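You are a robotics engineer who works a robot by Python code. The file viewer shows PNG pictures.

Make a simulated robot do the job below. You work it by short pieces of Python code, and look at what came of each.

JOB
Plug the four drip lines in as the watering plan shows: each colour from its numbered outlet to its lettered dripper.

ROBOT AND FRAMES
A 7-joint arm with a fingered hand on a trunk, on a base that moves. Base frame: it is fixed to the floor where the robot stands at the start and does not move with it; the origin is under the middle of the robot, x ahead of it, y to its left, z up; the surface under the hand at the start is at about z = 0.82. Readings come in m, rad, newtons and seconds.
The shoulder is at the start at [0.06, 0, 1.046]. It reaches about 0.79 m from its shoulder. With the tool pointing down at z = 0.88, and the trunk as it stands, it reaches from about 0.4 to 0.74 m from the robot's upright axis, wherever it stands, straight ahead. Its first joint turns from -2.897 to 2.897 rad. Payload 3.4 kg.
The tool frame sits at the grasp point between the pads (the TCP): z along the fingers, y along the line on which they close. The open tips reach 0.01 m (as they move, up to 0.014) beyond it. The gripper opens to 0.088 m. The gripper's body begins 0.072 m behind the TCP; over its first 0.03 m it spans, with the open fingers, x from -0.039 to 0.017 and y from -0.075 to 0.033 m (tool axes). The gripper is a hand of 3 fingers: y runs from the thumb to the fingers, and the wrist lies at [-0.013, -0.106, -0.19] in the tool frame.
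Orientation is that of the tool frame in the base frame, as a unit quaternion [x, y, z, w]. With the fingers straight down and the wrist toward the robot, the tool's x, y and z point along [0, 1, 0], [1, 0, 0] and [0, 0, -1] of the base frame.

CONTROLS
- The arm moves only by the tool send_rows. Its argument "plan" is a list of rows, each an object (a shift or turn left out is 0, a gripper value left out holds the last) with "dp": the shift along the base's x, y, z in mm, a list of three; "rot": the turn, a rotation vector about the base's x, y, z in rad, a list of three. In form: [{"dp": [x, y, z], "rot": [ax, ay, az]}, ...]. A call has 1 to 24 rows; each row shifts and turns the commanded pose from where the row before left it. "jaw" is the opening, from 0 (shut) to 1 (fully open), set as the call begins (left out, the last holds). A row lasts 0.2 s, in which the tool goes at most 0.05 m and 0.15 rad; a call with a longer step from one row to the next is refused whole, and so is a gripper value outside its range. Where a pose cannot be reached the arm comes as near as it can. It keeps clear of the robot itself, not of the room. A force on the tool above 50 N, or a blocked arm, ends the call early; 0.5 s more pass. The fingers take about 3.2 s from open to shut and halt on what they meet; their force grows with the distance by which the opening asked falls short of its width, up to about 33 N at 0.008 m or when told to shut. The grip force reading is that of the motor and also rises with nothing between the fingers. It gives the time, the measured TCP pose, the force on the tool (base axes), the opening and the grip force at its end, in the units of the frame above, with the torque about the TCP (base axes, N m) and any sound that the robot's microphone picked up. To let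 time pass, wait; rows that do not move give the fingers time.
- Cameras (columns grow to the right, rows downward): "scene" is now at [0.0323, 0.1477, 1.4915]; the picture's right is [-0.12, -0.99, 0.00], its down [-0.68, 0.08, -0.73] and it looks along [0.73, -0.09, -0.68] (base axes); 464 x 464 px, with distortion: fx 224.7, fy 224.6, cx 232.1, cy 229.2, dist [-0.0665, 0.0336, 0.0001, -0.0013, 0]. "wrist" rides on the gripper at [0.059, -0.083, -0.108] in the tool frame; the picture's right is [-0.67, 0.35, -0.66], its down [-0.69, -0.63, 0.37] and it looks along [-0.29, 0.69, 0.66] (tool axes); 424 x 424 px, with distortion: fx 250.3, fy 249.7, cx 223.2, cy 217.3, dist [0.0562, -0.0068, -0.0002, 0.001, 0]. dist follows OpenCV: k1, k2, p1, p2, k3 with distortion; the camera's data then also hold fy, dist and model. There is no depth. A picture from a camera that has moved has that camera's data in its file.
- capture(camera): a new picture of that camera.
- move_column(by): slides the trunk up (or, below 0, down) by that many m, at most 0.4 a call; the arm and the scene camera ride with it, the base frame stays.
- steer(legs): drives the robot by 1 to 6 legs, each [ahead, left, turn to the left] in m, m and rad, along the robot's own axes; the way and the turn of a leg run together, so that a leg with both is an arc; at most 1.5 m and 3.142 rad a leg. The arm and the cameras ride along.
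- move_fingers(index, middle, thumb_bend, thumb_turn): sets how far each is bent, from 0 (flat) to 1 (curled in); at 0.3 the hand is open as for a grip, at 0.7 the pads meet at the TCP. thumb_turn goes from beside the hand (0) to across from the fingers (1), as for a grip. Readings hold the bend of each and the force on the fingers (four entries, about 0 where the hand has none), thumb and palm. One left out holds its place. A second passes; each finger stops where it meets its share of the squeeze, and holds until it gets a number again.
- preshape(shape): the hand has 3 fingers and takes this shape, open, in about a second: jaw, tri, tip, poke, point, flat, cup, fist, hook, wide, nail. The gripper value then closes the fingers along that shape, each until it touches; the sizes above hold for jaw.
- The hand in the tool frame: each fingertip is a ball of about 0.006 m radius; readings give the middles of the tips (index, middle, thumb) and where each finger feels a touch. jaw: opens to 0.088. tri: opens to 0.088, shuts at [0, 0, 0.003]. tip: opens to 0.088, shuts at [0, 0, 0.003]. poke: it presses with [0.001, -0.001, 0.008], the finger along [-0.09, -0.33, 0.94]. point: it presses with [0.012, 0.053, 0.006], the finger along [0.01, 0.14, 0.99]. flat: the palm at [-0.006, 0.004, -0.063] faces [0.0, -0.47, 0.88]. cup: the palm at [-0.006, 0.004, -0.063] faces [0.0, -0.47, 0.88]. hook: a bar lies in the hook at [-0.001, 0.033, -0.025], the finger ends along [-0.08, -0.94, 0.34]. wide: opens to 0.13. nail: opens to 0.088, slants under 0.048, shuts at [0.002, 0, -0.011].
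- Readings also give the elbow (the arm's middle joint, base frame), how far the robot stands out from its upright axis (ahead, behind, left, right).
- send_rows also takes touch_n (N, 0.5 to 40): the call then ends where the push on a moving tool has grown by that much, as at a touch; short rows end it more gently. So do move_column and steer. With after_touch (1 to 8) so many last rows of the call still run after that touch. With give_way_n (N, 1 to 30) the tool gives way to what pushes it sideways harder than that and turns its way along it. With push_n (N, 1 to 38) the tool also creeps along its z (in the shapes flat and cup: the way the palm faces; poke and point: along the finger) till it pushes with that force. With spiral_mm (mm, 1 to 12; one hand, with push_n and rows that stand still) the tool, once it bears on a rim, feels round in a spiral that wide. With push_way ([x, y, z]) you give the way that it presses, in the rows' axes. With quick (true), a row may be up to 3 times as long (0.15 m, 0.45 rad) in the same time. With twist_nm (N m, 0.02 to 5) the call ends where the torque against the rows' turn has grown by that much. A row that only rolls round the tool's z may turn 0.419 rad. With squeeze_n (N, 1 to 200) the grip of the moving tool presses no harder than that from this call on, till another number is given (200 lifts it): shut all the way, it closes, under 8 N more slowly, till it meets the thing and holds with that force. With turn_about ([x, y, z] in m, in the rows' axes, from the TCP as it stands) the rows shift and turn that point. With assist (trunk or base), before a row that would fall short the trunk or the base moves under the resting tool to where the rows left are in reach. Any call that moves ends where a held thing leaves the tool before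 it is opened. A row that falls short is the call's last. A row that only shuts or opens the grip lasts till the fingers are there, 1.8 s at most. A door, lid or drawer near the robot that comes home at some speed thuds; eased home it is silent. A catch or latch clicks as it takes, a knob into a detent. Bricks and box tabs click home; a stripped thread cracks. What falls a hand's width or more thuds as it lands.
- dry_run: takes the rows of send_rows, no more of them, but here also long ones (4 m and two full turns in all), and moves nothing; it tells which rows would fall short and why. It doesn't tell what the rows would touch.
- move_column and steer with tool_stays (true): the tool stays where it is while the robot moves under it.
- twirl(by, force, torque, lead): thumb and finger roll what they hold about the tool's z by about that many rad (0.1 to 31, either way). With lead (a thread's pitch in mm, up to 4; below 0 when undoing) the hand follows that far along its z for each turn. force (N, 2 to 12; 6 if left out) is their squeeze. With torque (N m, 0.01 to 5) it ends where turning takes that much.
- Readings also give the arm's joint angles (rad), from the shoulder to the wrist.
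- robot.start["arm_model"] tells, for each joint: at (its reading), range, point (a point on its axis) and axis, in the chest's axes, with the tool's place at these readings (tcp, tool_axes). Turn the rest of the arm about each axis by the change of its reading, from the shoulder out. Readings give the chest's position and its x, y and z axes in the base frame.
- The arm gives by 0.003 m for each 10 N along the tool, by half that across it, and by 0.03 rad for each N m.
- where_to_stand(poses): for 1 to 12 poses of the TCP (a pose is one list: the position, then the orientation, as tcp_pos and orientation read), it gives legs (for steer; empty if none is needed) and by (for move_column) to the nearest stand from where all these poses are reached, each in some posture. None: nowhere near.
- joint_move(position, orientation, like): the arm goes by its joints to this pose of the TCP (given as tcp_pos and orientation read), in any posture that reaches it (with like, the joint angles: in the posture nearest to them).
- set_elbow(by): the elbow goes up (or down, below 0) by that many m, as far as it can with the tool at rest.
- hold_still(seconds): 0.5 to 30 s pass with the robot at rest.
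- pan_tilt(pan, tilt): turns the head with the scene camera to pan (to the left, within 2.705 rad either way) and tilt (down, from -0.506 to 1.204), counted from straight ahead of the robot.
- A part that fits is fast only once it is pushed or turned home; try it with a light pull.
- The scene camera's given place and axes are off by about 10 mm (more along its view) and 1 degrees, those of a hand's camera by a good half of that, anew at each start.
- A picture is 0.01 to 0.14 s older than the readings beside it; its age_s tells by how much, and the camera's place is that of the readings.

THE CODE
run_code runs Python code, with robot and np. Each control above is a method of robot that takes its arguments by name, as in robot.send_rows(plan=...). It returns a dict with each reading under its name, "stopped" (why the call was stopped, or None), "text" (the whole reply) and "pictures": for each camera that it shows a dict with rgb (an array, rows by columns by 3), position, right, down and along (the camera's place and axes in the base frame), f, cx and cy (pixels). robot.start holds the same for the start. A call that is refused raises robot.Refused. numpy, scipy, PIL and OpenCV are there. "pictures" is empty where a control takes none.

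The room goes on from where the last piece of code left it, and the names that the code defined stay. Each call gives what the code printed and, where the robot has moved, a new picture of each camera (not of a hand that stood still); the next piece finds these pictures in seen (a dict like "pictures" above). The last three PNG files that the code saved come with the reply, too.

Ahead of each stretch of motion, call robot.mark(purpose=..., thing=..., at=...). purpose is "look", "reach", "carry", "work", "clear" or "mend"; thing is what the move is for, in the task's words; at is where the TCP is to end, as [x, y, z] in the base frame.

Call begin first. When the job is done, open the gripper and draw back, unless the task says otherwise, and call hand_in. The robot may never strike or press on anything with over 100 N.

Request:
begin()

```text
The code runs in /workdir/runs/start0.
time_s: 0.0
tcp_pos: [0.4584, 0.0754, 1.1526]
orientation: [0.707, 0.708, 0.0, 0.0]
contact_force: [0.3, 0.2, 0.3]
wrist_torque: [-0.01, 0.02, 0.0]
gripper_width: 0.0876
grasp_force: 0.2
shape: jaw
bend: [0.3, 0.3, 0.3, 0.97]
finger forces: [0.0, 0.0, 0.0, 0.0, 0.0, 0.0]
fingertips: [[0.0041, 0.0493, 0.0022], [-0.0088, 0.0495, 0.0033], [0.0001, -0.0507, 0.0009]]
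joint angles: [-0.117, -0.171, 0.08, 1.745, -0.133, 0.935, 0.244]
elbow: [0.0504, 0.0014, 1.307]
trunk travel left (down, up): [-0.519, 0.071]
robot x, y, heading: [-0.0026, 0.0031, -0.001]
stands out: [0.523, 0.245, 0.238, 0.237]
chest position: [-0.0004, 0.001, 1.0455]
chest axes: [[1.0, 0.0, 0.0005], [0.0, 1.0, -0.0006], [-0.0005, 0.0006, 1.0]]
head pan, tilt: [-0.12, 0.752]
at 0 s; pictures: scene, wrist
```

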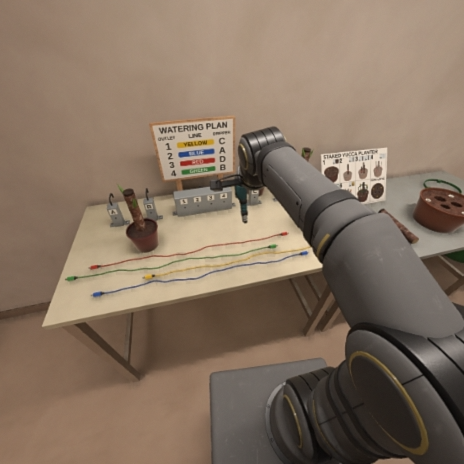

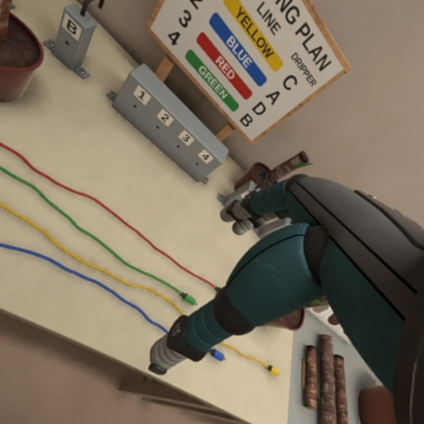

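```python
from PIL import Image
import cv2, json
print(robot.start.keys())
for k,v in robot.start['pictures'].items():
    print(k,{a:b for a,b in v.items() if a!='rgb'})
print(robot.start['arm_model'])
def up(p,name,box=None,s=3):
    im=Image.fromarray(p['rgb'] if isinstance(p,dict) else p)
    if box: im=im.crop(box)
    im=im.resize((int(im.width*s),int(im.height*s)),Image.BICUBIC); im.save(name)
S0=robot.start['pictures']['scene'];W0=robot.start['pictures']['wrist']
up(S0,'a.png',(30,100,350,340),4)
up(W0,'b.png',None,3)
```

```text
dict_keys(['stopped', 'text', 'time_s', 'tcp_pos', 'orientation', 'contact_force', 'wrist_torque', 'gripper_width', 'grasp_force', 'shape', 'bend', 'finger forces', 'fingertips', 'joint angles', 'elbow', 'trunk travel left (down, up)', 'robot x, y, heading', 'stands out', 'chest position', 'chest axes', 'head pan, tilt', 'pictures', 'arm_model'])
scene {'position': array([0.0323, 0.1477, 1.4915]), 'right': array([-1.199e-01, -9.928e-01,  6.000e-04]), 'down': array([-0.6781,  0.0815, -0.7304]), 'along': array([ 0.7251, -0.0879, -0.683 ]), 'f': 224.7, 'cx': 232.1, 'cy': 229.2, 'fy': 224.6, 'dist': array([-0.0665,  0.0336,  0.0001, -0.0013,  0.    ]), 'model': 'radial', 'age_s': 0.024}
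wrist {'position': array([0.3769, 0.1334, 1.2601]), 'right': array([ 0.3476, -0.6682,  0.6578]), 'down': array([-0.6288, -0.6865, -0.365 ]), 'along': array([ 0.6955, -0.2868, -0.6588]), 'f': 250.3, 'cx': 223.2, 'cy': 217.3, 'fy': 249.7, 'dist': array([ 0.0562, -0.0068, -0.0002,  0.001 ,  0.    ]), 'model': 'radial', 'age_s': 0.044}
{'at': [-0.11659, -0.17174, 0.08029, 1.7455, -0.13212, 0.93585, 0.24382], 'range': [[-2.86234, 2.86234], [-1.46608, 2.05949], [-2.56563, 2.56563], [0.03491, 2.56563], [-2.86234, 2.86234], [-2.00713, 2.00713], [-3.00197, 3.00197]], 'point': [[0.0605, -0.0006, -0.1532], [0.0606, -0.0007, 0.0003], [0.0473, -0.0023, 0.0773], [0.0496, 0.0006, 0.2627], [0.1471, 0.0204, 0.2966], [0.3543, 0.0615, 0.2958], [0.3964, 0.0615, 0.2398]], 'axis': [[-0.0005, 0.0006, -1.0], [-0.1164, 0.9932, 0.0007], [-0.1693, -0.0205, 0.9854], [-0.1944, 0.9808, -0.013], [0.9809, 0.1944, -0.0039], [-0.1929, 0.9705, -0.1446], [0.6015, 0.0005, -0.7989]], 'slides': [False, False, False, False, False, False, False], 'tcp': [0.4601, 0.0743, 0.1059], 'tool_axes': [[0.0, 1.0, 0.0006], [1.0, 0.0, -0.0004], [-0.0004, 0.0006, -1.0]]}
at 0 s; pictures: a.png, b.png
```

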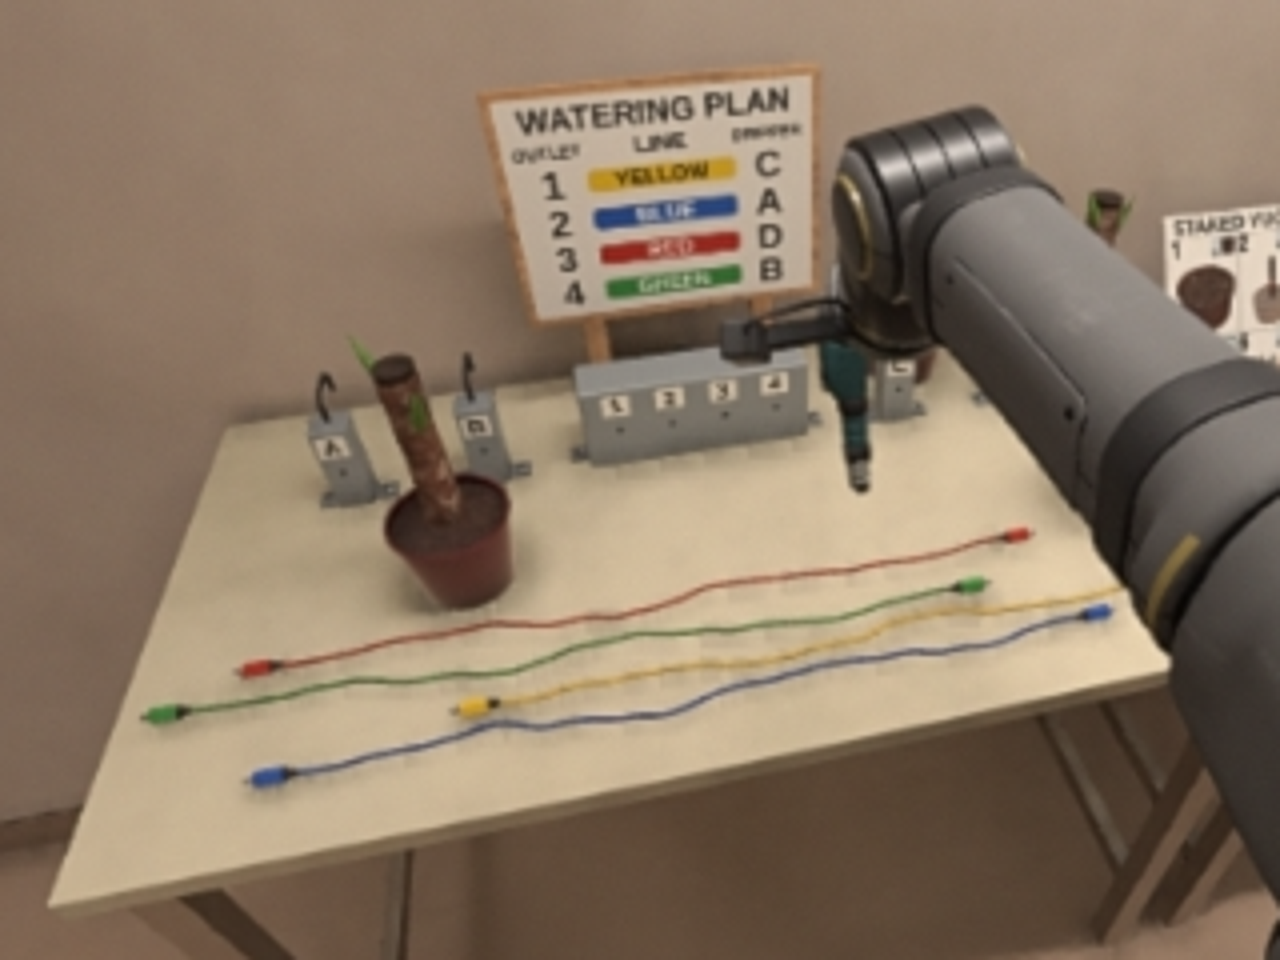

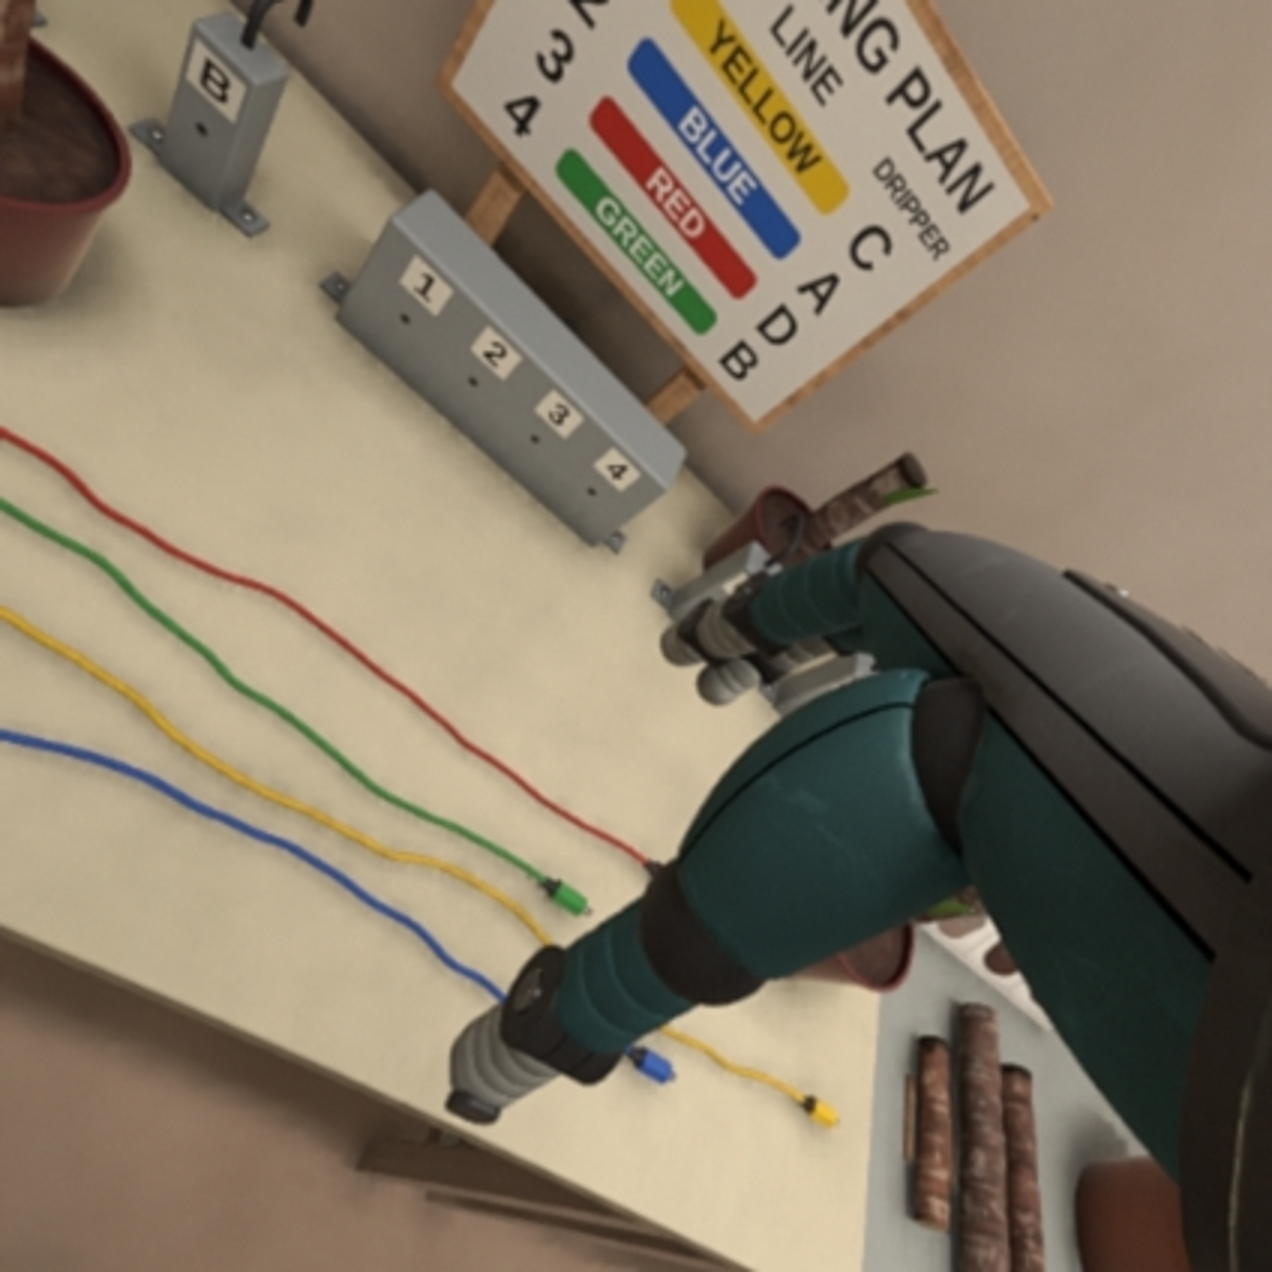

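```python
from scipy.spatial.transform import Rotation as Rot
np.set_printoptions(precision=4,suppress=True,linewidth=160)
def K(p): return np.array([[p['f'],0,p['cx']],[0,p['fy'],p['cy']],[0,0,1.]])
def CR(p): return np.array([p['right'],p['down'],p['along']]).T
def ray(p,u,v):
    n=cv2.undistortPointsIter(np.array([[[u,v]]],float),K(p),np.array(p['dist'],float),None,None,(3,50,1e-9))[0,0] if hasattr(cv2,'undistortPointsIter') else cv2.undistortPoints(np.array([[[u,v]]],float),K(p),np.array(p['dist'],float))[0,0]
    d=CR(p)@np.array([n[0],n[1],1]); return np.array(p['position']),d/np.linalg.norm(d)
def onz(p,u,v,z):
    o,d=ray(p,u,v); return o+d*(z-o[2])/d[2]
def proj(p,P):
    P=np.atleast_2d(np.array(P,float)); Pc=(P-p['position'])@CR(p)
    return cv2.projectPoints(Pc,np.zeros(3),np.zeros(3),K(p),np.array(p['dist'],float))[0][:,0]
def tri(obs):
    A=np.zeros((3,3));b=np.zeros(3);rs=[ray(*o) for o in obs]
    for o,d in rs:
        M=np.eye(3)-np.outer(d,d);A+=M;b+=M@o
    P=np.linalg.solve(A,b)
    return P,[round(float(np.linalg.norm(np.cross(P-o,d))),4) for o,d in rs]
sa=lambda x,y:(30+(x+.5)/4-.5,100+(y+.5)/4-.5)
wb=lambda x,y:((x+.5)/3-.5,(y+.5)/3-.5)
for n,a,b in [('1',(620,430),(405,319)),('2',(672,423),(473,382)),('3',(725,415),(535,439)),('4',(776,407),(592,491)),('B',(485,451),(201,129)),('greenR',(973,584),(570,898)),('blueR',(1098,612),(655,1066)),('manbl',(591,464),(339,318)),('manbr',(806,434),(593,545))]:
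    print(n,tri([(S0,*sa(*a)),(W0,*wb(*b))]))
for n,a in [('redL',(256,669)),('greenL',(162,714)),('yelL',(473,707)),('blueL',(268,777)),('redR',(1017,535)),('greenR',(973,584)),('blueR',(1098,612)),('tblFL',(49,906)),('tblBL',(228,428)),('tblF',(1168,665)),('pot',(462,585)),('Abl',(335,505)),('Abr',(378,500))]:
    print(n,onz(S0,*sa(*a),0.825))
print(onz(W0,*wb(822,1112),.825))
```

```text
1 (array([0.7548, 0.2457, 0.9441]), [0.0068, 0.0068])
2 (array([0.7185, 0.1914, 0.9772]), [0.0053, 0.0053])
3 (array([0.631 , 0.1437, 1.0503]), [0.0017, 0.0017])
4 (array([0.613 , 0.1087, 1.068 ]), [0.0042, 0.0042])
B (array([0.7837, 0.3916, 0.9071]), [0.0074, 0.0074])
greenR (array([ 0.5872, -0.0699,  0.8595]), [0.0079, 0.0079])
blueR (array([ 0.547 , -0.1834,  0.8465]), [0.0087, 0.0087])
manbl (array([0.776 , 0.2841, 0.8868]), [0.0072, 0.0072])
manbr (array([0.7269, 0.0726, 0.9482]), [0.0057, 0.0057])
redL [0.5965 0.6012 0.825 ]
greenL [0.5535 0.6705 0.825 ]
yelL [0.5305 0.3903 0.825 ]
blueL [0.4769 0.5539 0.825 ]
redR [ 0.6875 -0.1548  0.825 ]
greenR [ 0.6238 -0.09    0.825 ]
blueR [ 0.572  -0.2035  0.825 ]
tblFL [0.3811 0.6856 0.825 ]
tblBL [0.9899 0.7611 0.825 ]
tblF [ 0.5006 -0.2465  0.825 ]
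pot [0.6836 0.4237 0.825 ]
Abl [0.825  0.5869 0.825 ]
Abr [0.8277 0.54   0.825 ]
[ 0.6017 -0.3495  0.825 ]
at 0 s; pictures: none, as the robot has not moved
```

```python
def avgcap(cam,n=6):
    ps=[robot.capture(camera=cam)['pictures'][cam] for i in range(n)]
    p=dict(ps[-1]); p['rgbf']=np.mean([q['rgb'].astype(float) for q in ps],0); p['rgb']=np.clip(p['rgbf']+.5,0,255).astype(np.uint8); return p
r=robot.capture(camera='scene'); print(r.keys(), r['text'])
S0=avgcap('scene');W0=avgcap('wrist')
up(S0,'a.png',(30,250,350,464),4)
up(W0,'b.png',(150,260,310,400),7)
up(S0,'c.png',(55,250,175,310),10)
for uv in [(138,378),(130,365),(305,334),(318,330)]: print(uv,onz(S0,*uv,0))
for z in [.2,.3,.35,.4]: print(z,onz(S0,210,373,z),onz(S0,325,359,z))
for z in [.7,.75,.8,.85]: print(z,onz(S0,265,420,z),onz(S0,285,380,z))
```

```text
dict_keys(['stopped', 'text', 'taken', 'pictures']) taken
(138, 378) [0.4297 0.6458 0.    ]
(130, 365) [0.5044 0.7057 0.    ]
(305, 334) [ 0.5574 -0.3995  0.    ]
(318, 330) [ 0.5711 -0.4952  0.    ]
0.2 [0.3582 0.2197 0.2   ] [ 0.3462 -0.3867  0.2   ]
0.3 [0.333  0.2141 0.3   ] [ 0.3219 -0.3454  0.3   ]
0.35 [0.3204 0.2114 0.35  ] [ 0.3098 -0.3247  0.35  ]
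0.4 [0.3077 0.2086 0.4   ] [ 0.2976 -0.304   0.4   ]
0.7 [0.0992 0.0475 0.7   ] [ 0.1847 -0.0341  0.7   ]
0.75 [0.095  0.0538 0.75  ] [ 0.175  -0.0226  0.75  ]
0.8 [0.0908 0.0602 0.8   ] [ 0.1654 -0.0111  0.8   ]
0.85 [0.0865 0.0665 0.85  ] [0.1558 0.0004 0.85  ]
at 0 s; pictures: a.png, b.png, c.png
```

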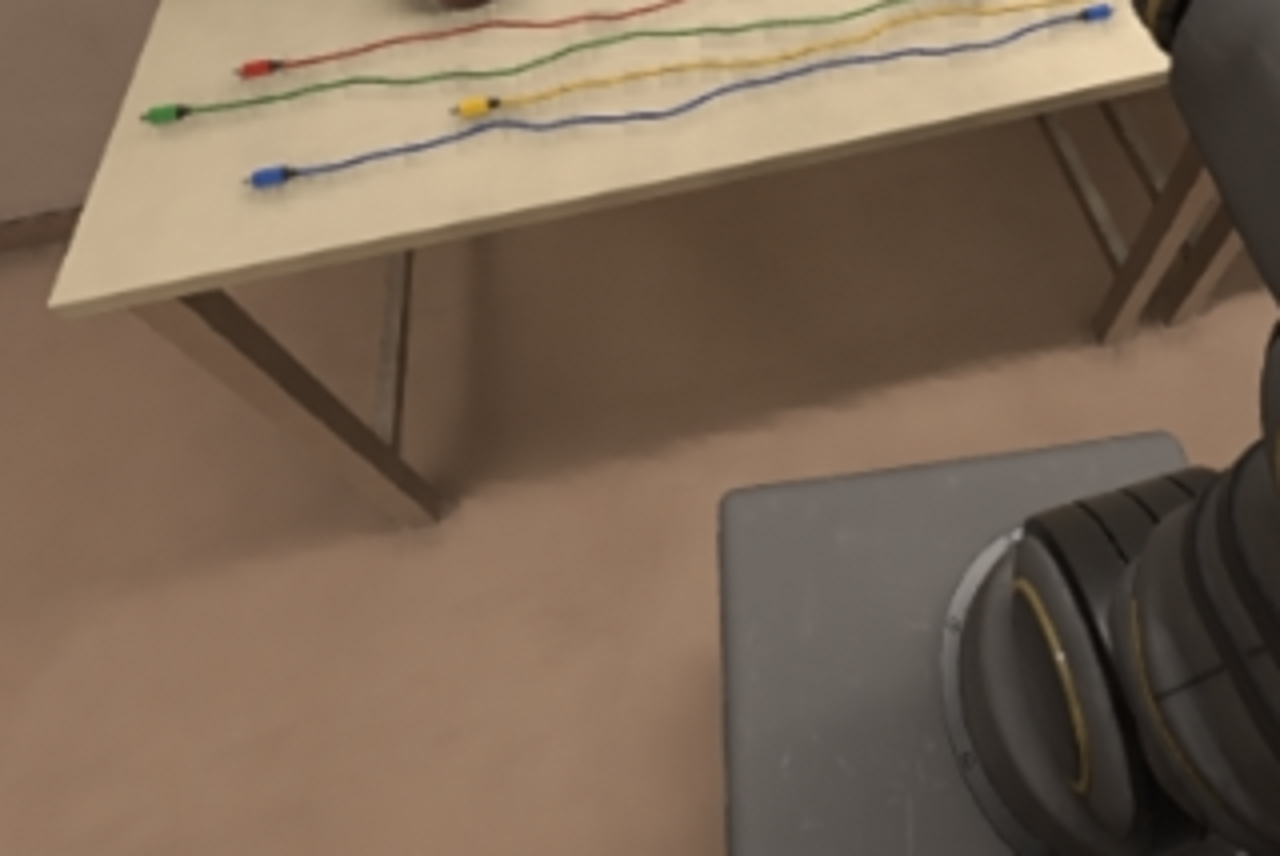

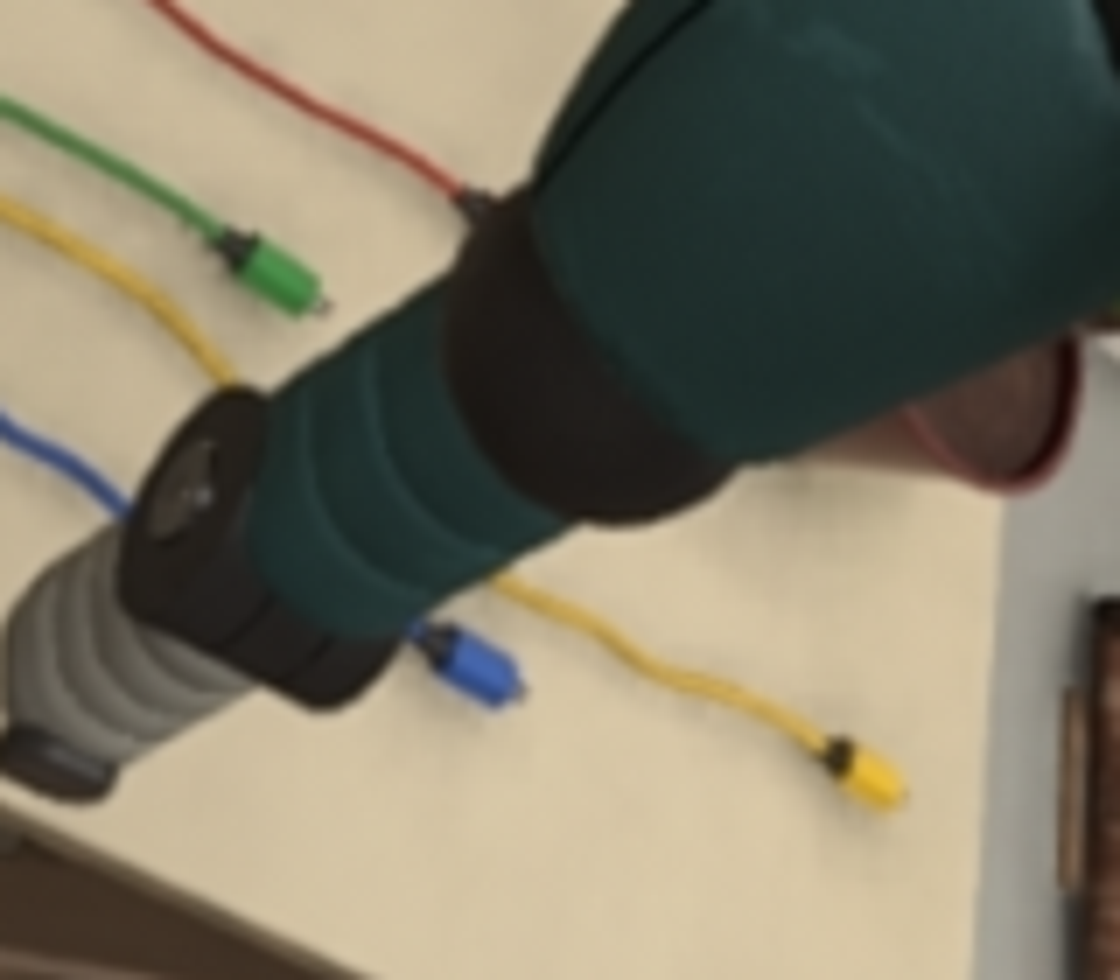

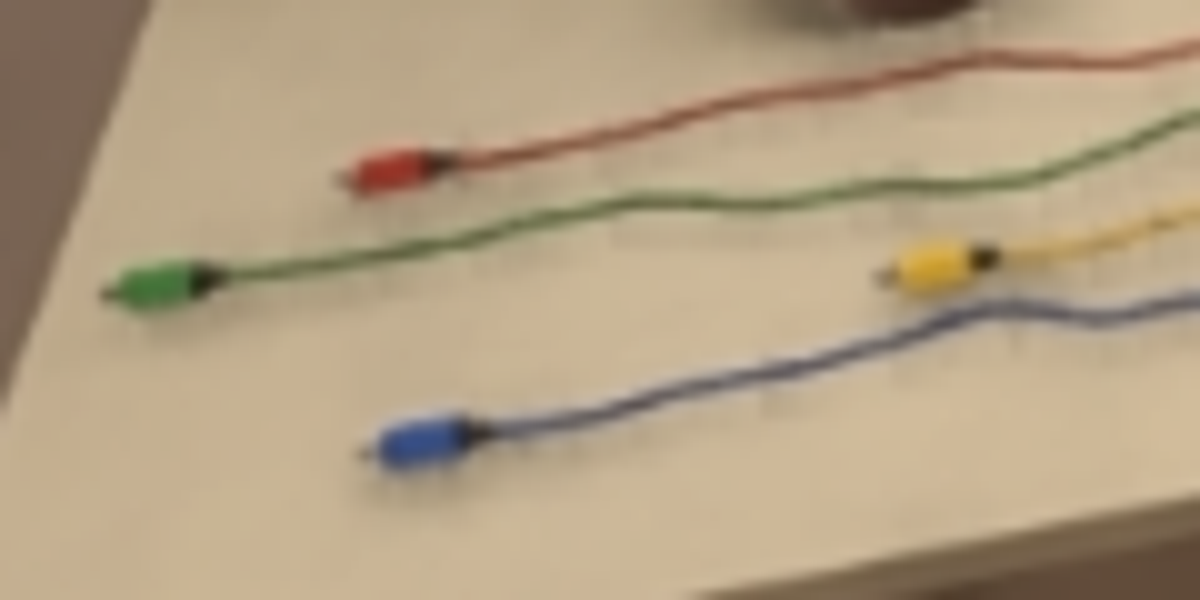

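```python
FL=onz(S0,*sa(49,906),.82);BL=onz(S0,*sa(228,428),.82);FR=onz(S0,*sa(1168,665),.82)
print(FL,BL,FR,np.degrees(np.arctan2(*(BL-FL)[1::-1])),np.degrees(np.arctan2(*(FL-FR)[1::-1]))-90)
th=np.radians(7.2);U=np.array([np.cos(th),np.sin(th),0]);V=np.array([-np.sin(th),np.cos(th),0]);Z=np.array([0,0,1.])
T=lambda P:np.array([P@U,P@V,P[2]])
Wd=lambda u,v,z:u*U+v*V+z*Z
for n,a in [('FL',(49,906)),('BL',(228,428)),('FR',(1168,665)),('manbl',(591,464)),('manbr',(806,434)),('Abl',(335,505)),('Abr',(378,500)),('Cbl',(882,420)),('Cbr',(912,417)),('pot',(462,580)),('redL',(256,669)),('greenL',(162,714)),('yelL',(473,707)),('blueL',(268,777)),('redR',(1017,535)),('greenR',(973,584)),('blueR',(1098,612))]:
    print(n,T(onz(S0,*sa(*a),0.82)))
for n,b in [('manbl',(339,318)),('manbr',(593,545)),('greenR',(570,898)),('blueR',(655,1066)),('yelR',(822,1112)),('edge',(0,925)),('edge2',(740,1265)),('edgeR',(878,1000))]:
    print('w',n,T(onz(W0,*wb(*b),0.82)))
AM=robot.start['arm_model'];q0=np.array(AM['at']);PT=np.array(AM['point']);AX=np.array(AM['axis']);AX/=np.linalg.norm(AX,axis=1)[:,None];RNG=np.array(AM['range'])
def fk(q):
    R=np.eye(3);t=np.zeros(3);pts=[];axs=[]
    for i in range(7):
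        pts.append(R@PT[i]+t);axs.append(R@AX[i])
        Ri=cv2.Rodrigues(AX[i]*(q[i]-q0[i]))[0]
        t=R@(PT[i]-Ri@PT[i])+t;R=R@Ri
    return R@np.array(AM['tcp'])+t,R@np.array(AM['tool_axes']).T,np.array(pts),np.array(axs)
print(np.linalg.norm(PT[3]-PT[1]),np.linalg.norm(PT[5]-PT[3]))
```

```text
[0.3838 0.6897 0.82  ] [0.997  0.7657 0.82  ] [ 0.5041 -0.2494  0.82  ] 7.068706203848277 7.304277104394856
FL [0.4672 0.6361 0.82  ]
BL [1.0852 0.6347 0.82  ]
FR [ 0.4689 -0.3107  0.82  ]
manbl [0.8999 0.1938 0.82  ]
manbr [ 0.8939 -0.0646  0.82  ]
Abl [0.8983 0.4814 0.82  ]
Abr [0.8951 0.4341 0.82  ]
Cbl [ 0.8986 -0.1629  0.82  ]
Cbr [ 0.8955 -0.2012  0.82  ]
pot [0.7437 0.3364 0.82  ]
redL [0.6718 0.5246 0.82  ]
greenL [0.6376 0.5992 0.82  ]
yelL [0.5792 0.3221 0.82  ]
blueL [0.5463 0.4924 0.82  ]
redR [ 0.6673 -0.2426  0.82  ]
greenR [ 0.6117 -0.1698  0.82  ]
blueR [ 0.5456 -0.2767  0.82  ]
w manbl [0.869  0.1966 0.82  ]
w manbr [ 0.8667 -0.0534  0.82  ]
w greenR [ 0.5883 -0.1557  0.82  ]
w blueR [ 0.5237 -0.2607  0.82  ]
w yelR [ 0.5551 -0.428   0.82  ]
w edge [0.45   0.0931 0.82  ]
w edge2 [ 0.4478 -0.3658  0.82  ]
w edgeR [ 0.6636 -0.4855  0.82  ]
0.26263368024684114 0.31248441561140294
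at 0 s; pictures: none, as the robot has not moved
```

```python
def onu(p,x,y,u):
    o,d=ray(p,x,y); return o+d*(u-o@U)/(d@U)
for n,a,u in [('canetop',(393,367),.74),('leaf',(349,338),.74),('canebase',(443,512),.74),('rimL',(385,527),.74),('rimR',(511,505),.74),('A',(343,472),.897),('B',(485,451),.897),('1',(620,430),.897),('2',(672,423),.897),('3',(725,415),.897),('4',(776,407),.897),('C',(898,390),.897),('mantl',(580,394),.897),('Atop',(310,438),.897),('hookA',(326,375),.92),('hookB',(467,356),.93),('boardBL',(533,326),1.0),('boardTL',(479,95),1.0),('cane2',(1106,200),.74),('cane2',(1106,200),1.0)]:
    print(n,T(onu(S0,*sa(*a),u)))
print('potfront',T(onz(S0,*sa(462,608),.82)))
for n,b,u in [('B',(201,129),.868),('1',(405,319),.868),('2',(473,382),.868),('3',(535,439),.868),('4',(592,491),.868),('cane3',(908,468),.97)]:
    print('w',n,T(onu(W0,*wb(*b),u)))
print(T(onz(W0,*wb(880,988),.905)),T(onz(W0,*wb(910,945),.905)),T(onz(W0,*wb(780,520),.905)))
up(S0,'a.png',(95,170,195,260),10)
up(S0,'b.png',(200,115,330,235),8)
```

```text
canetop [0.74   0.3261 1.08  ]
leaf [0.74   0.3509 1.1119]
canebase [0.74   0.3291 0.9167]
rimL [0.74   0.3847 0.9098]
rimR [0.74   0.2665 0.9118]
A [0.897  0.4575 0.8648]
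B [0.897  0.3049 0.8638]
1 [0.897  0.1538 0.8647]
2 [0.897  0.0941 0.8636]
3 [0.897  0.0319 0.8638]
4 [ 0.897  -0.029   0.8644]
C [ 0.897  -0.1803  0.8633]
mantl [0.897  0.1896 0.9211]
Atop [0.897  0.4741 0.9152]
hookA [0.92   0.4408 0.974 ]
hookB [0.93   0.2999 0.9675]
boardBL [1.     0.2318 0.9531]
boardTL [1.     0.2324 1.2093]
cane2 [ 0.74   -0.3057  1.1568]
cane2 [ 1.     -0.4747  1.0306]
potfront [0.7042 0.3352 0.82  ]
w B [0.868  0.3097 0.8634]
w 1 [0.868  0.1607 0.8627]
w 2 [0.868  0.101  0.8626]
w 3 [0.868  0.0415 0.8626]
w 4 [ 0.868  -0.0178  0.8629]
w cane3 [ 0.97   -0.1988  1.0284]
[ 0.62   -0.3766  0.905 ] [ 0.6682 -0.4095  0.905 ] [ 0.9727 -0.1767  0.905 ]
at 0 s; pictures: a.png, b.png
```

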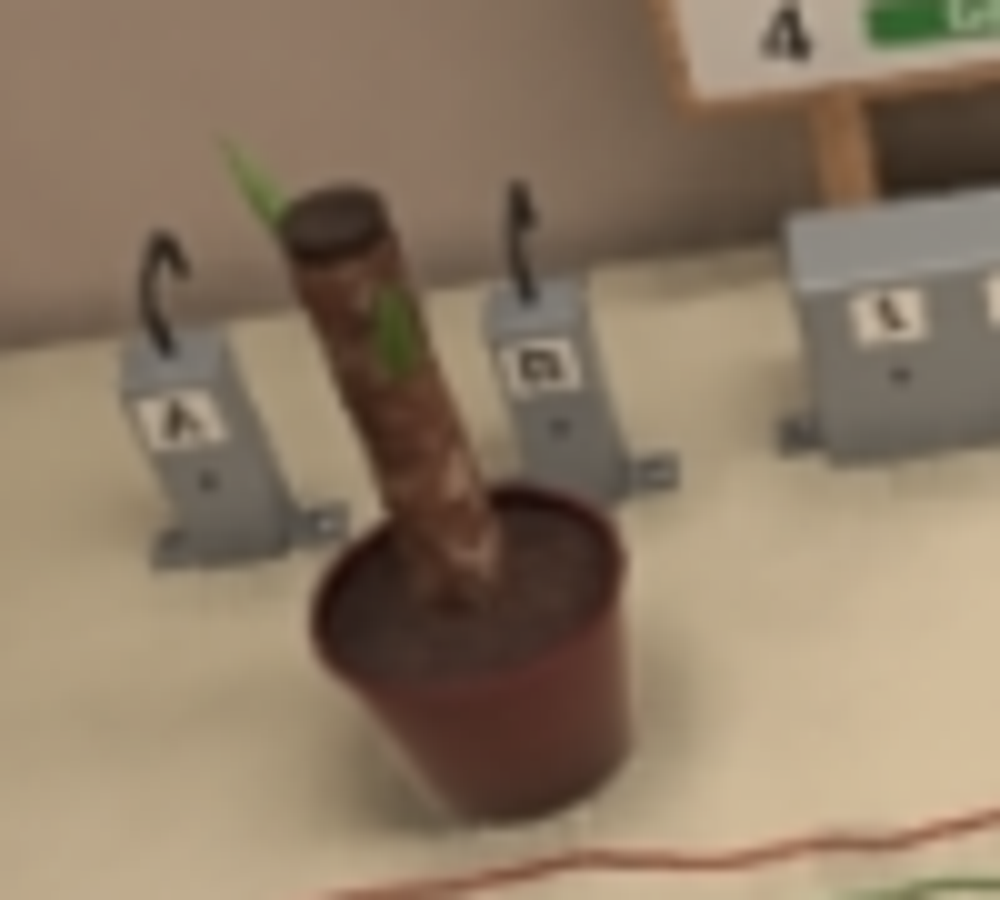

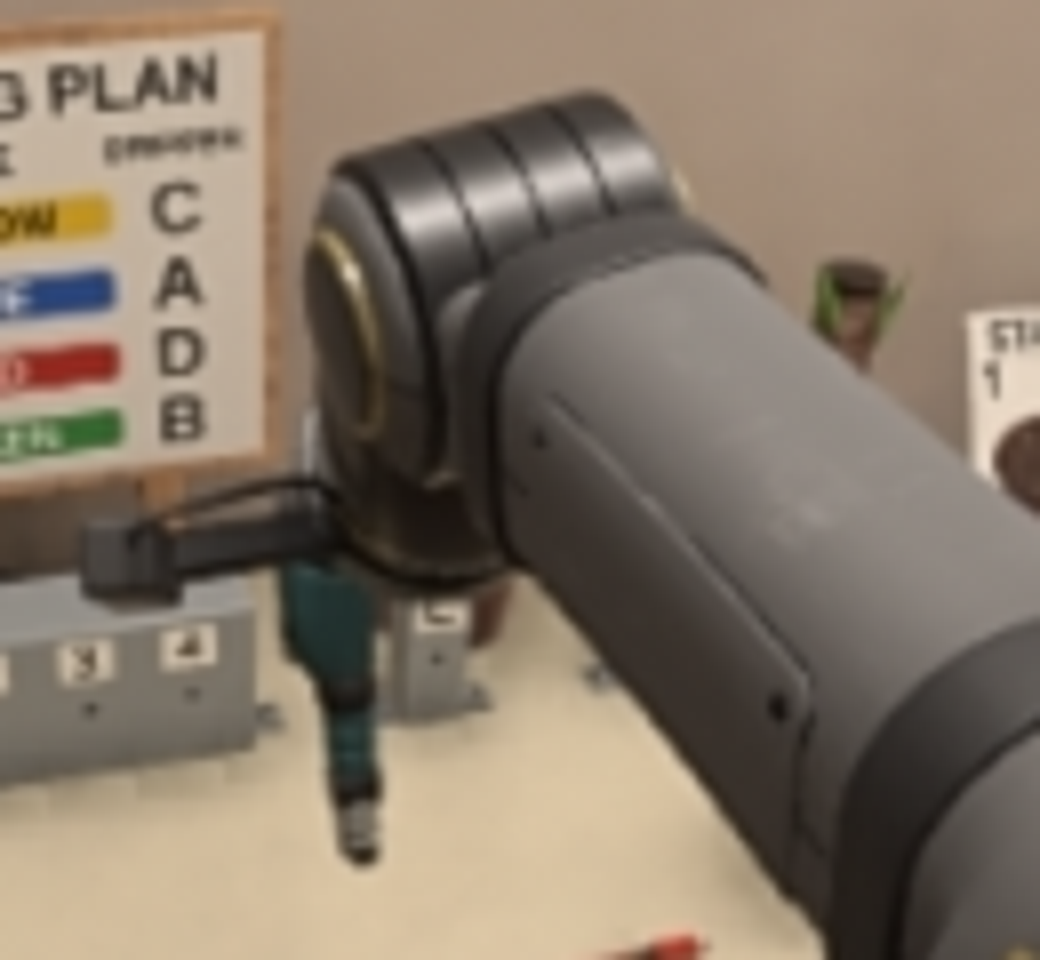

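```python
st=robot.start
robot.mark(purpose='look',thing='table edge and drip lines',at=list(map(float,st['tcp_pos'])))
r=robot.pan_tilt(pan=0.0,tilt=1.15)
print(r['text'])
S1=avgcap('scene'); print({a:b for a,b in S1.items() if not a.startswith('rgb')})
up(S1,'a.png',None,2.5)
print(proj(S0,[[0.4077,0.0755,1.1517],[0.3769,0.1334,1.2601],[.06,0,1.046]]))
print(proj(S1,[[0.4077,0.0755,1.1517],[0.3769,0.1334,1.2601],[.06,0,1.046]]))
```

```text
time_s: 1.3
tcp_pos: [0.4587, 0.075, 1.1525]
orientation: [0.707, 0.708, 0.0, 0.002]
contact_force: [-1.0, 1.0, 0.2]
wrist_torque: [0.0, 0.0, 0.0]
gripper_width: 0.0875
grasp_force: 0.2
shape: jaw
bend: [0.3, 0.3, 0.3, 0.97]
finger forces: [0.1, 0.0, 0.1, 0.1, 0.0, 0.0]
fingertips: [[0.0041, 0.0493, 0.0022], [-0.0088, 0.0495, 0.0033], [0.0001, -0.0507, 0.0009]]
joint angles: [-0.117, -0.171, 0.08, 1.745, -0.133, 0.934, 0.243]
elbow: [0.0504, 0.0014, 1.307]
trunk travel left (down, up): [-0.519, 0.071]
robot x, y, heading: [-0.0026, 0.0031, -0.001]
stands out: [0.523, 0.245, 0.237, 0.237]
chest position: [-0.0004, 0.001, 1.0455]
chest axes: [[1.0, 0.0, 0.0005], [0.0, 1.0, -0.0006], [-0.0005, 0.0006, 1.0]]
head pan, tilt: [-0.002, 1.15]
{'position': array([0.005 , 0.1588, 1.4594]), 'right': array([-0.0018, -1.    ,  0.0006]), 'down': array([-0.9123,  0.0013, -0.4096]), 'along': array([ 0.4096, -0.0013, -0.9123]), 'f': 224.7, 'cx': 232.1, 'cy': 229.2, 'fy': 224.6, 'dist': array([-0.0665,  0.0336,  0.0001, -0.0013,  0.    ]), 'model': 'radial', 'age_s': 0.025}
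[[243.741  223.8125]
 [217.1491 193.1356]
 [323.8904 418.7235]]
[[272.7557 109.8324]
 [248.0069  60.9033]
 [319.7064 294.9935]]
at 1 s; pictures: scene, wrist, a.png
```

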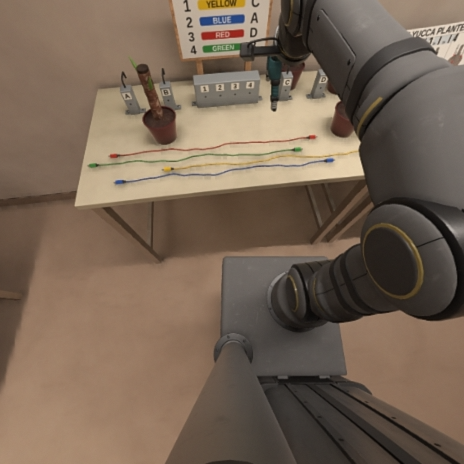

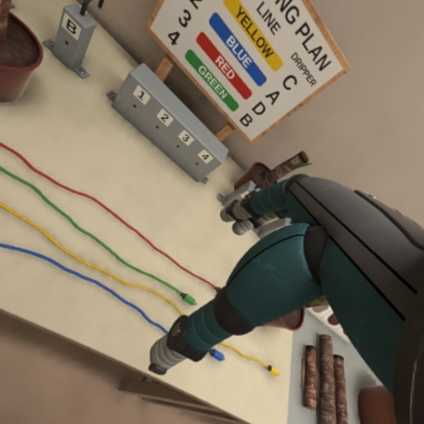

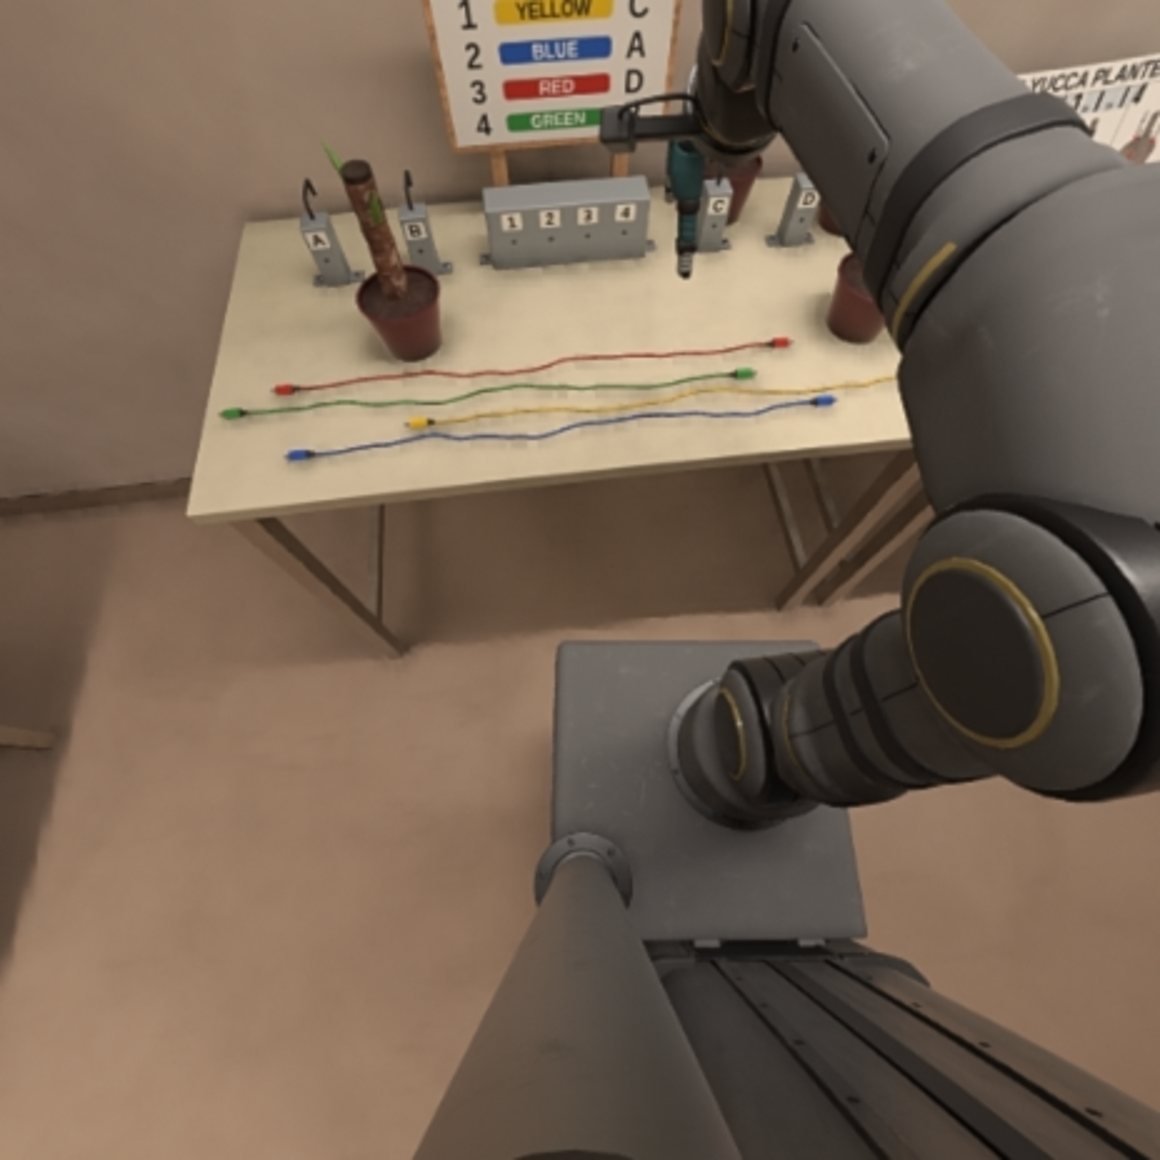

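```python
s25=lambda x,y:((x+.5)/2.5-.5,(y+.5)/2.5-.5)
for z in [.7,.75,.8,.85,.892]:
    print(z,[onz(S1,*s25(*a),z)[:2] for a in [(558,642),(820,642),(866,935),(759,942),(668,745),(585,880),(740,828)]])
print(T(onz(S1,*s25(853,343),.82)),T(onz(S1,*s25(826,322),.82)),T(onz(S1,*s25(413,361),.82)),T(onz(S1,*s25(441,338),.82)))
print(T(onz(S1,*s25(187,516),.82)),T(onz(S1,*s25(910,440),.82)),T(onu(S1,*s25(801,220),.897)))
up(S1,'a.png',(200,230,400,410),6)
up(S1,'b.png',(270,50,390,190),8)
```

```text
0.7 [array([0.2407, 0.1902]), array([ 0.2389, -0.1825]), array([-0.1216, -0.1781]), array([-0.1267, -0.0502]), array([0.0993, 0.0438]), array([-0.0594,  0.1533]), array([-0.0028, -0.0407])]
0.75 [array([0.2252, 0.1882]), array([ 0.2235, -0.16  ]), array([-0.1133, -0.1559]), array([-0.1181, -0.0364]), array([0.0931, 0.0514]), array([-0.0552,  0.1537]), array([-0.0023, -0.0275])]
0.8 [array([0.2097, 0.1861]), array([ 0.2081, -0.1375]), array([-0.1049, -0.1337]), array([-0.1094, -0.0226]), array([0.0869, 0.059 ]), array([-0.0509,  0.154 ]), array([-0.0018, -0.0144])]
0.85 [array([0.1942, 0.184 ]), array([ 0.1927, -0.1151]), array([-0.0966, -0.1116]), array([-0.1007, -0.0089]), array([0.0807, 0.0666]), array([-0.0467,  0.1544]), array([-0.0012, -0.0013])]
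0.892 [array([0.1811, 0.1823]), array([ 0.1798, -0.0962]), array([-0.0896, -0.0929]), array([-0.0934,  0.0027]), array([0.0755, 0.0729]), array([-0.0431,  0.1547]), array([-0.0008,  0.0098])]
[ 0.6508 -0.3563  0.82  ] [ 0.7001 -0.3278  0.82  ] [0.6956 0.329  0.82  ] [0.7383 0.2855 0.82  ]
[0.4608 0.6328 0.82  ] [ 0.4585 -0.3757  0.82  ] [ 0.897  -0.3323  0.8608]
at 1 s; pictures: a.png, b.png
```

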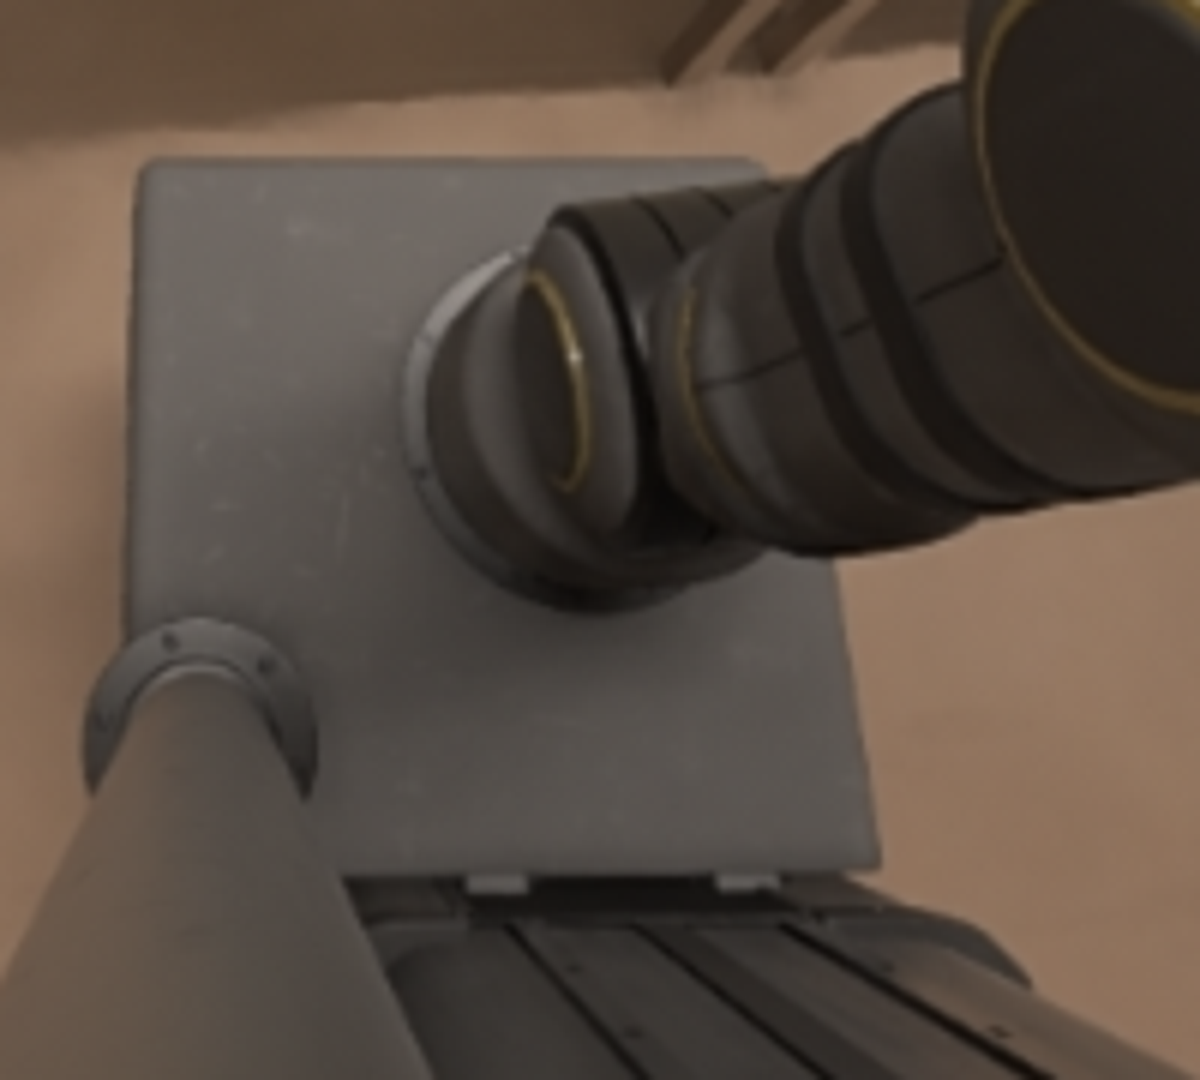

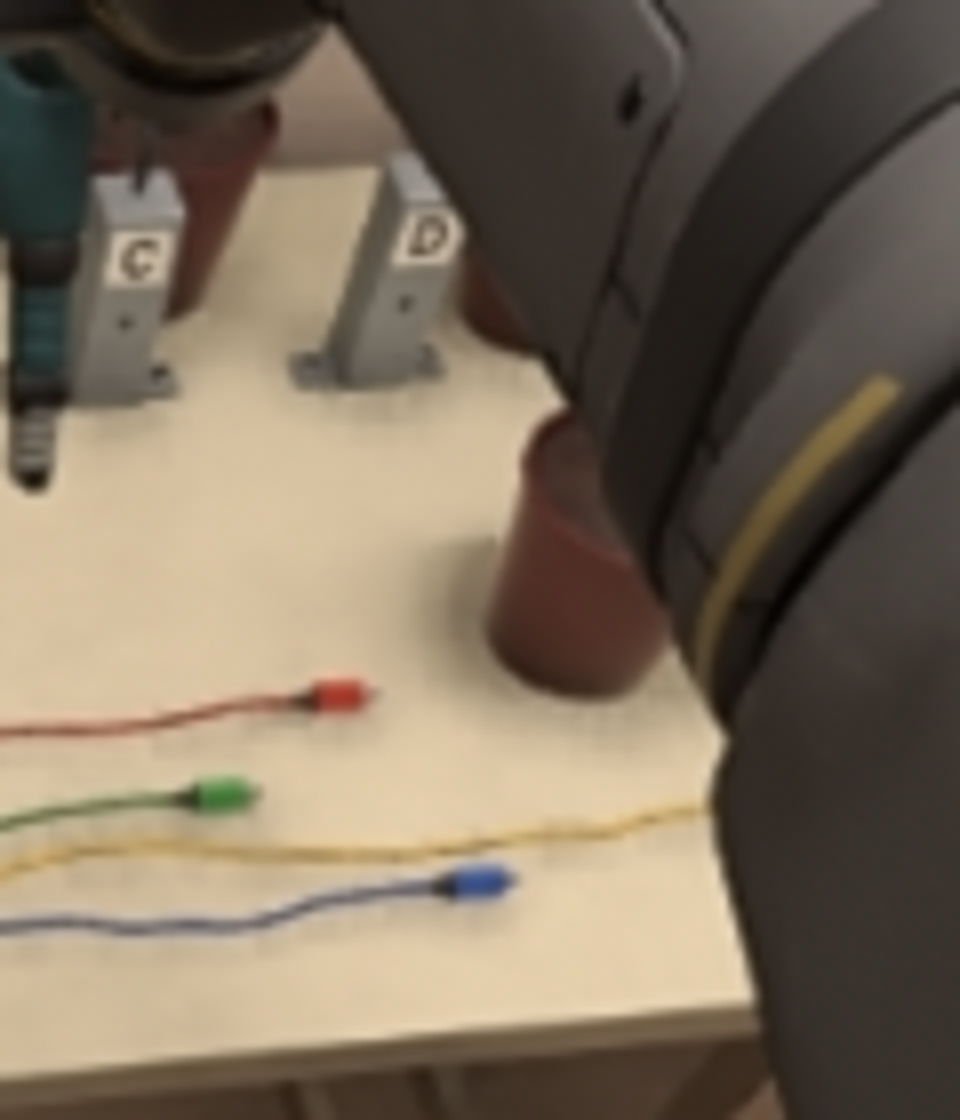

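```python
robot.mark(purpose='reach',thing='red drip line, left plug',at=list(map(float,Wd(.715,.195,1.152))))
r=robot.steer(legs=[[0.247,0.136,float(th)]])
print(r['text'])
S2=avgcap('scene');W2=avgcap('wrist')
up(S2,'a.png',(60,20,400,290),4)
up(W2,'b.png',None,3)
print(T(np.array(r['chest position'])))
```

```text
time_s: 3.3
tcp_pos: [0.6843, 0.2848, 1.1512]
orientation: [0.661, 0.751, 0.0, 0.001]
contact_force: [-0.2, -0.5, 0.1]
wrist_torque: [-0.02, -0.01, 0.01]
gripper_width: 0.0875
grasp_force: 0.0
shape: jaw
bend: [0.3, 0.3, 0.3, 0.97]
finger forces: [0.0, 0.1, 0.0, 0.0, 0.0, 0.1]
fingertips: [[0.0041, 0.0493, 0.0022], [-0.0088, 0.0495, 0.0033], [0.0001, -0.0507, 0.0009]]
joint angles: [-0.117, -0.171, 0.08, 1.745, -0.133, 0.935, 0.244]
elbow: [0.2898, 0.1588, 1.3111]
trunk travel left (down, up): [-0.519, 0.071]
robot x, y, heading: [0.2441, 0.1527, 0.13]
stands out: [0.522, 0.272, 0.281, 0.272]
chest position: [0.2388, 0.1517, 1.0462]
chest axes: [[0.9918, 0.1274, 0.0011], [-0.1274, 0.9918, -0.0004], [-0.0011, 0.0002, 1.0]]
head pan, tilt: [-0.002, 1.15]
[0.2559 0.1206 1.0462]
at 3 s; pictures: scene, wrist, a.png, b.png
```

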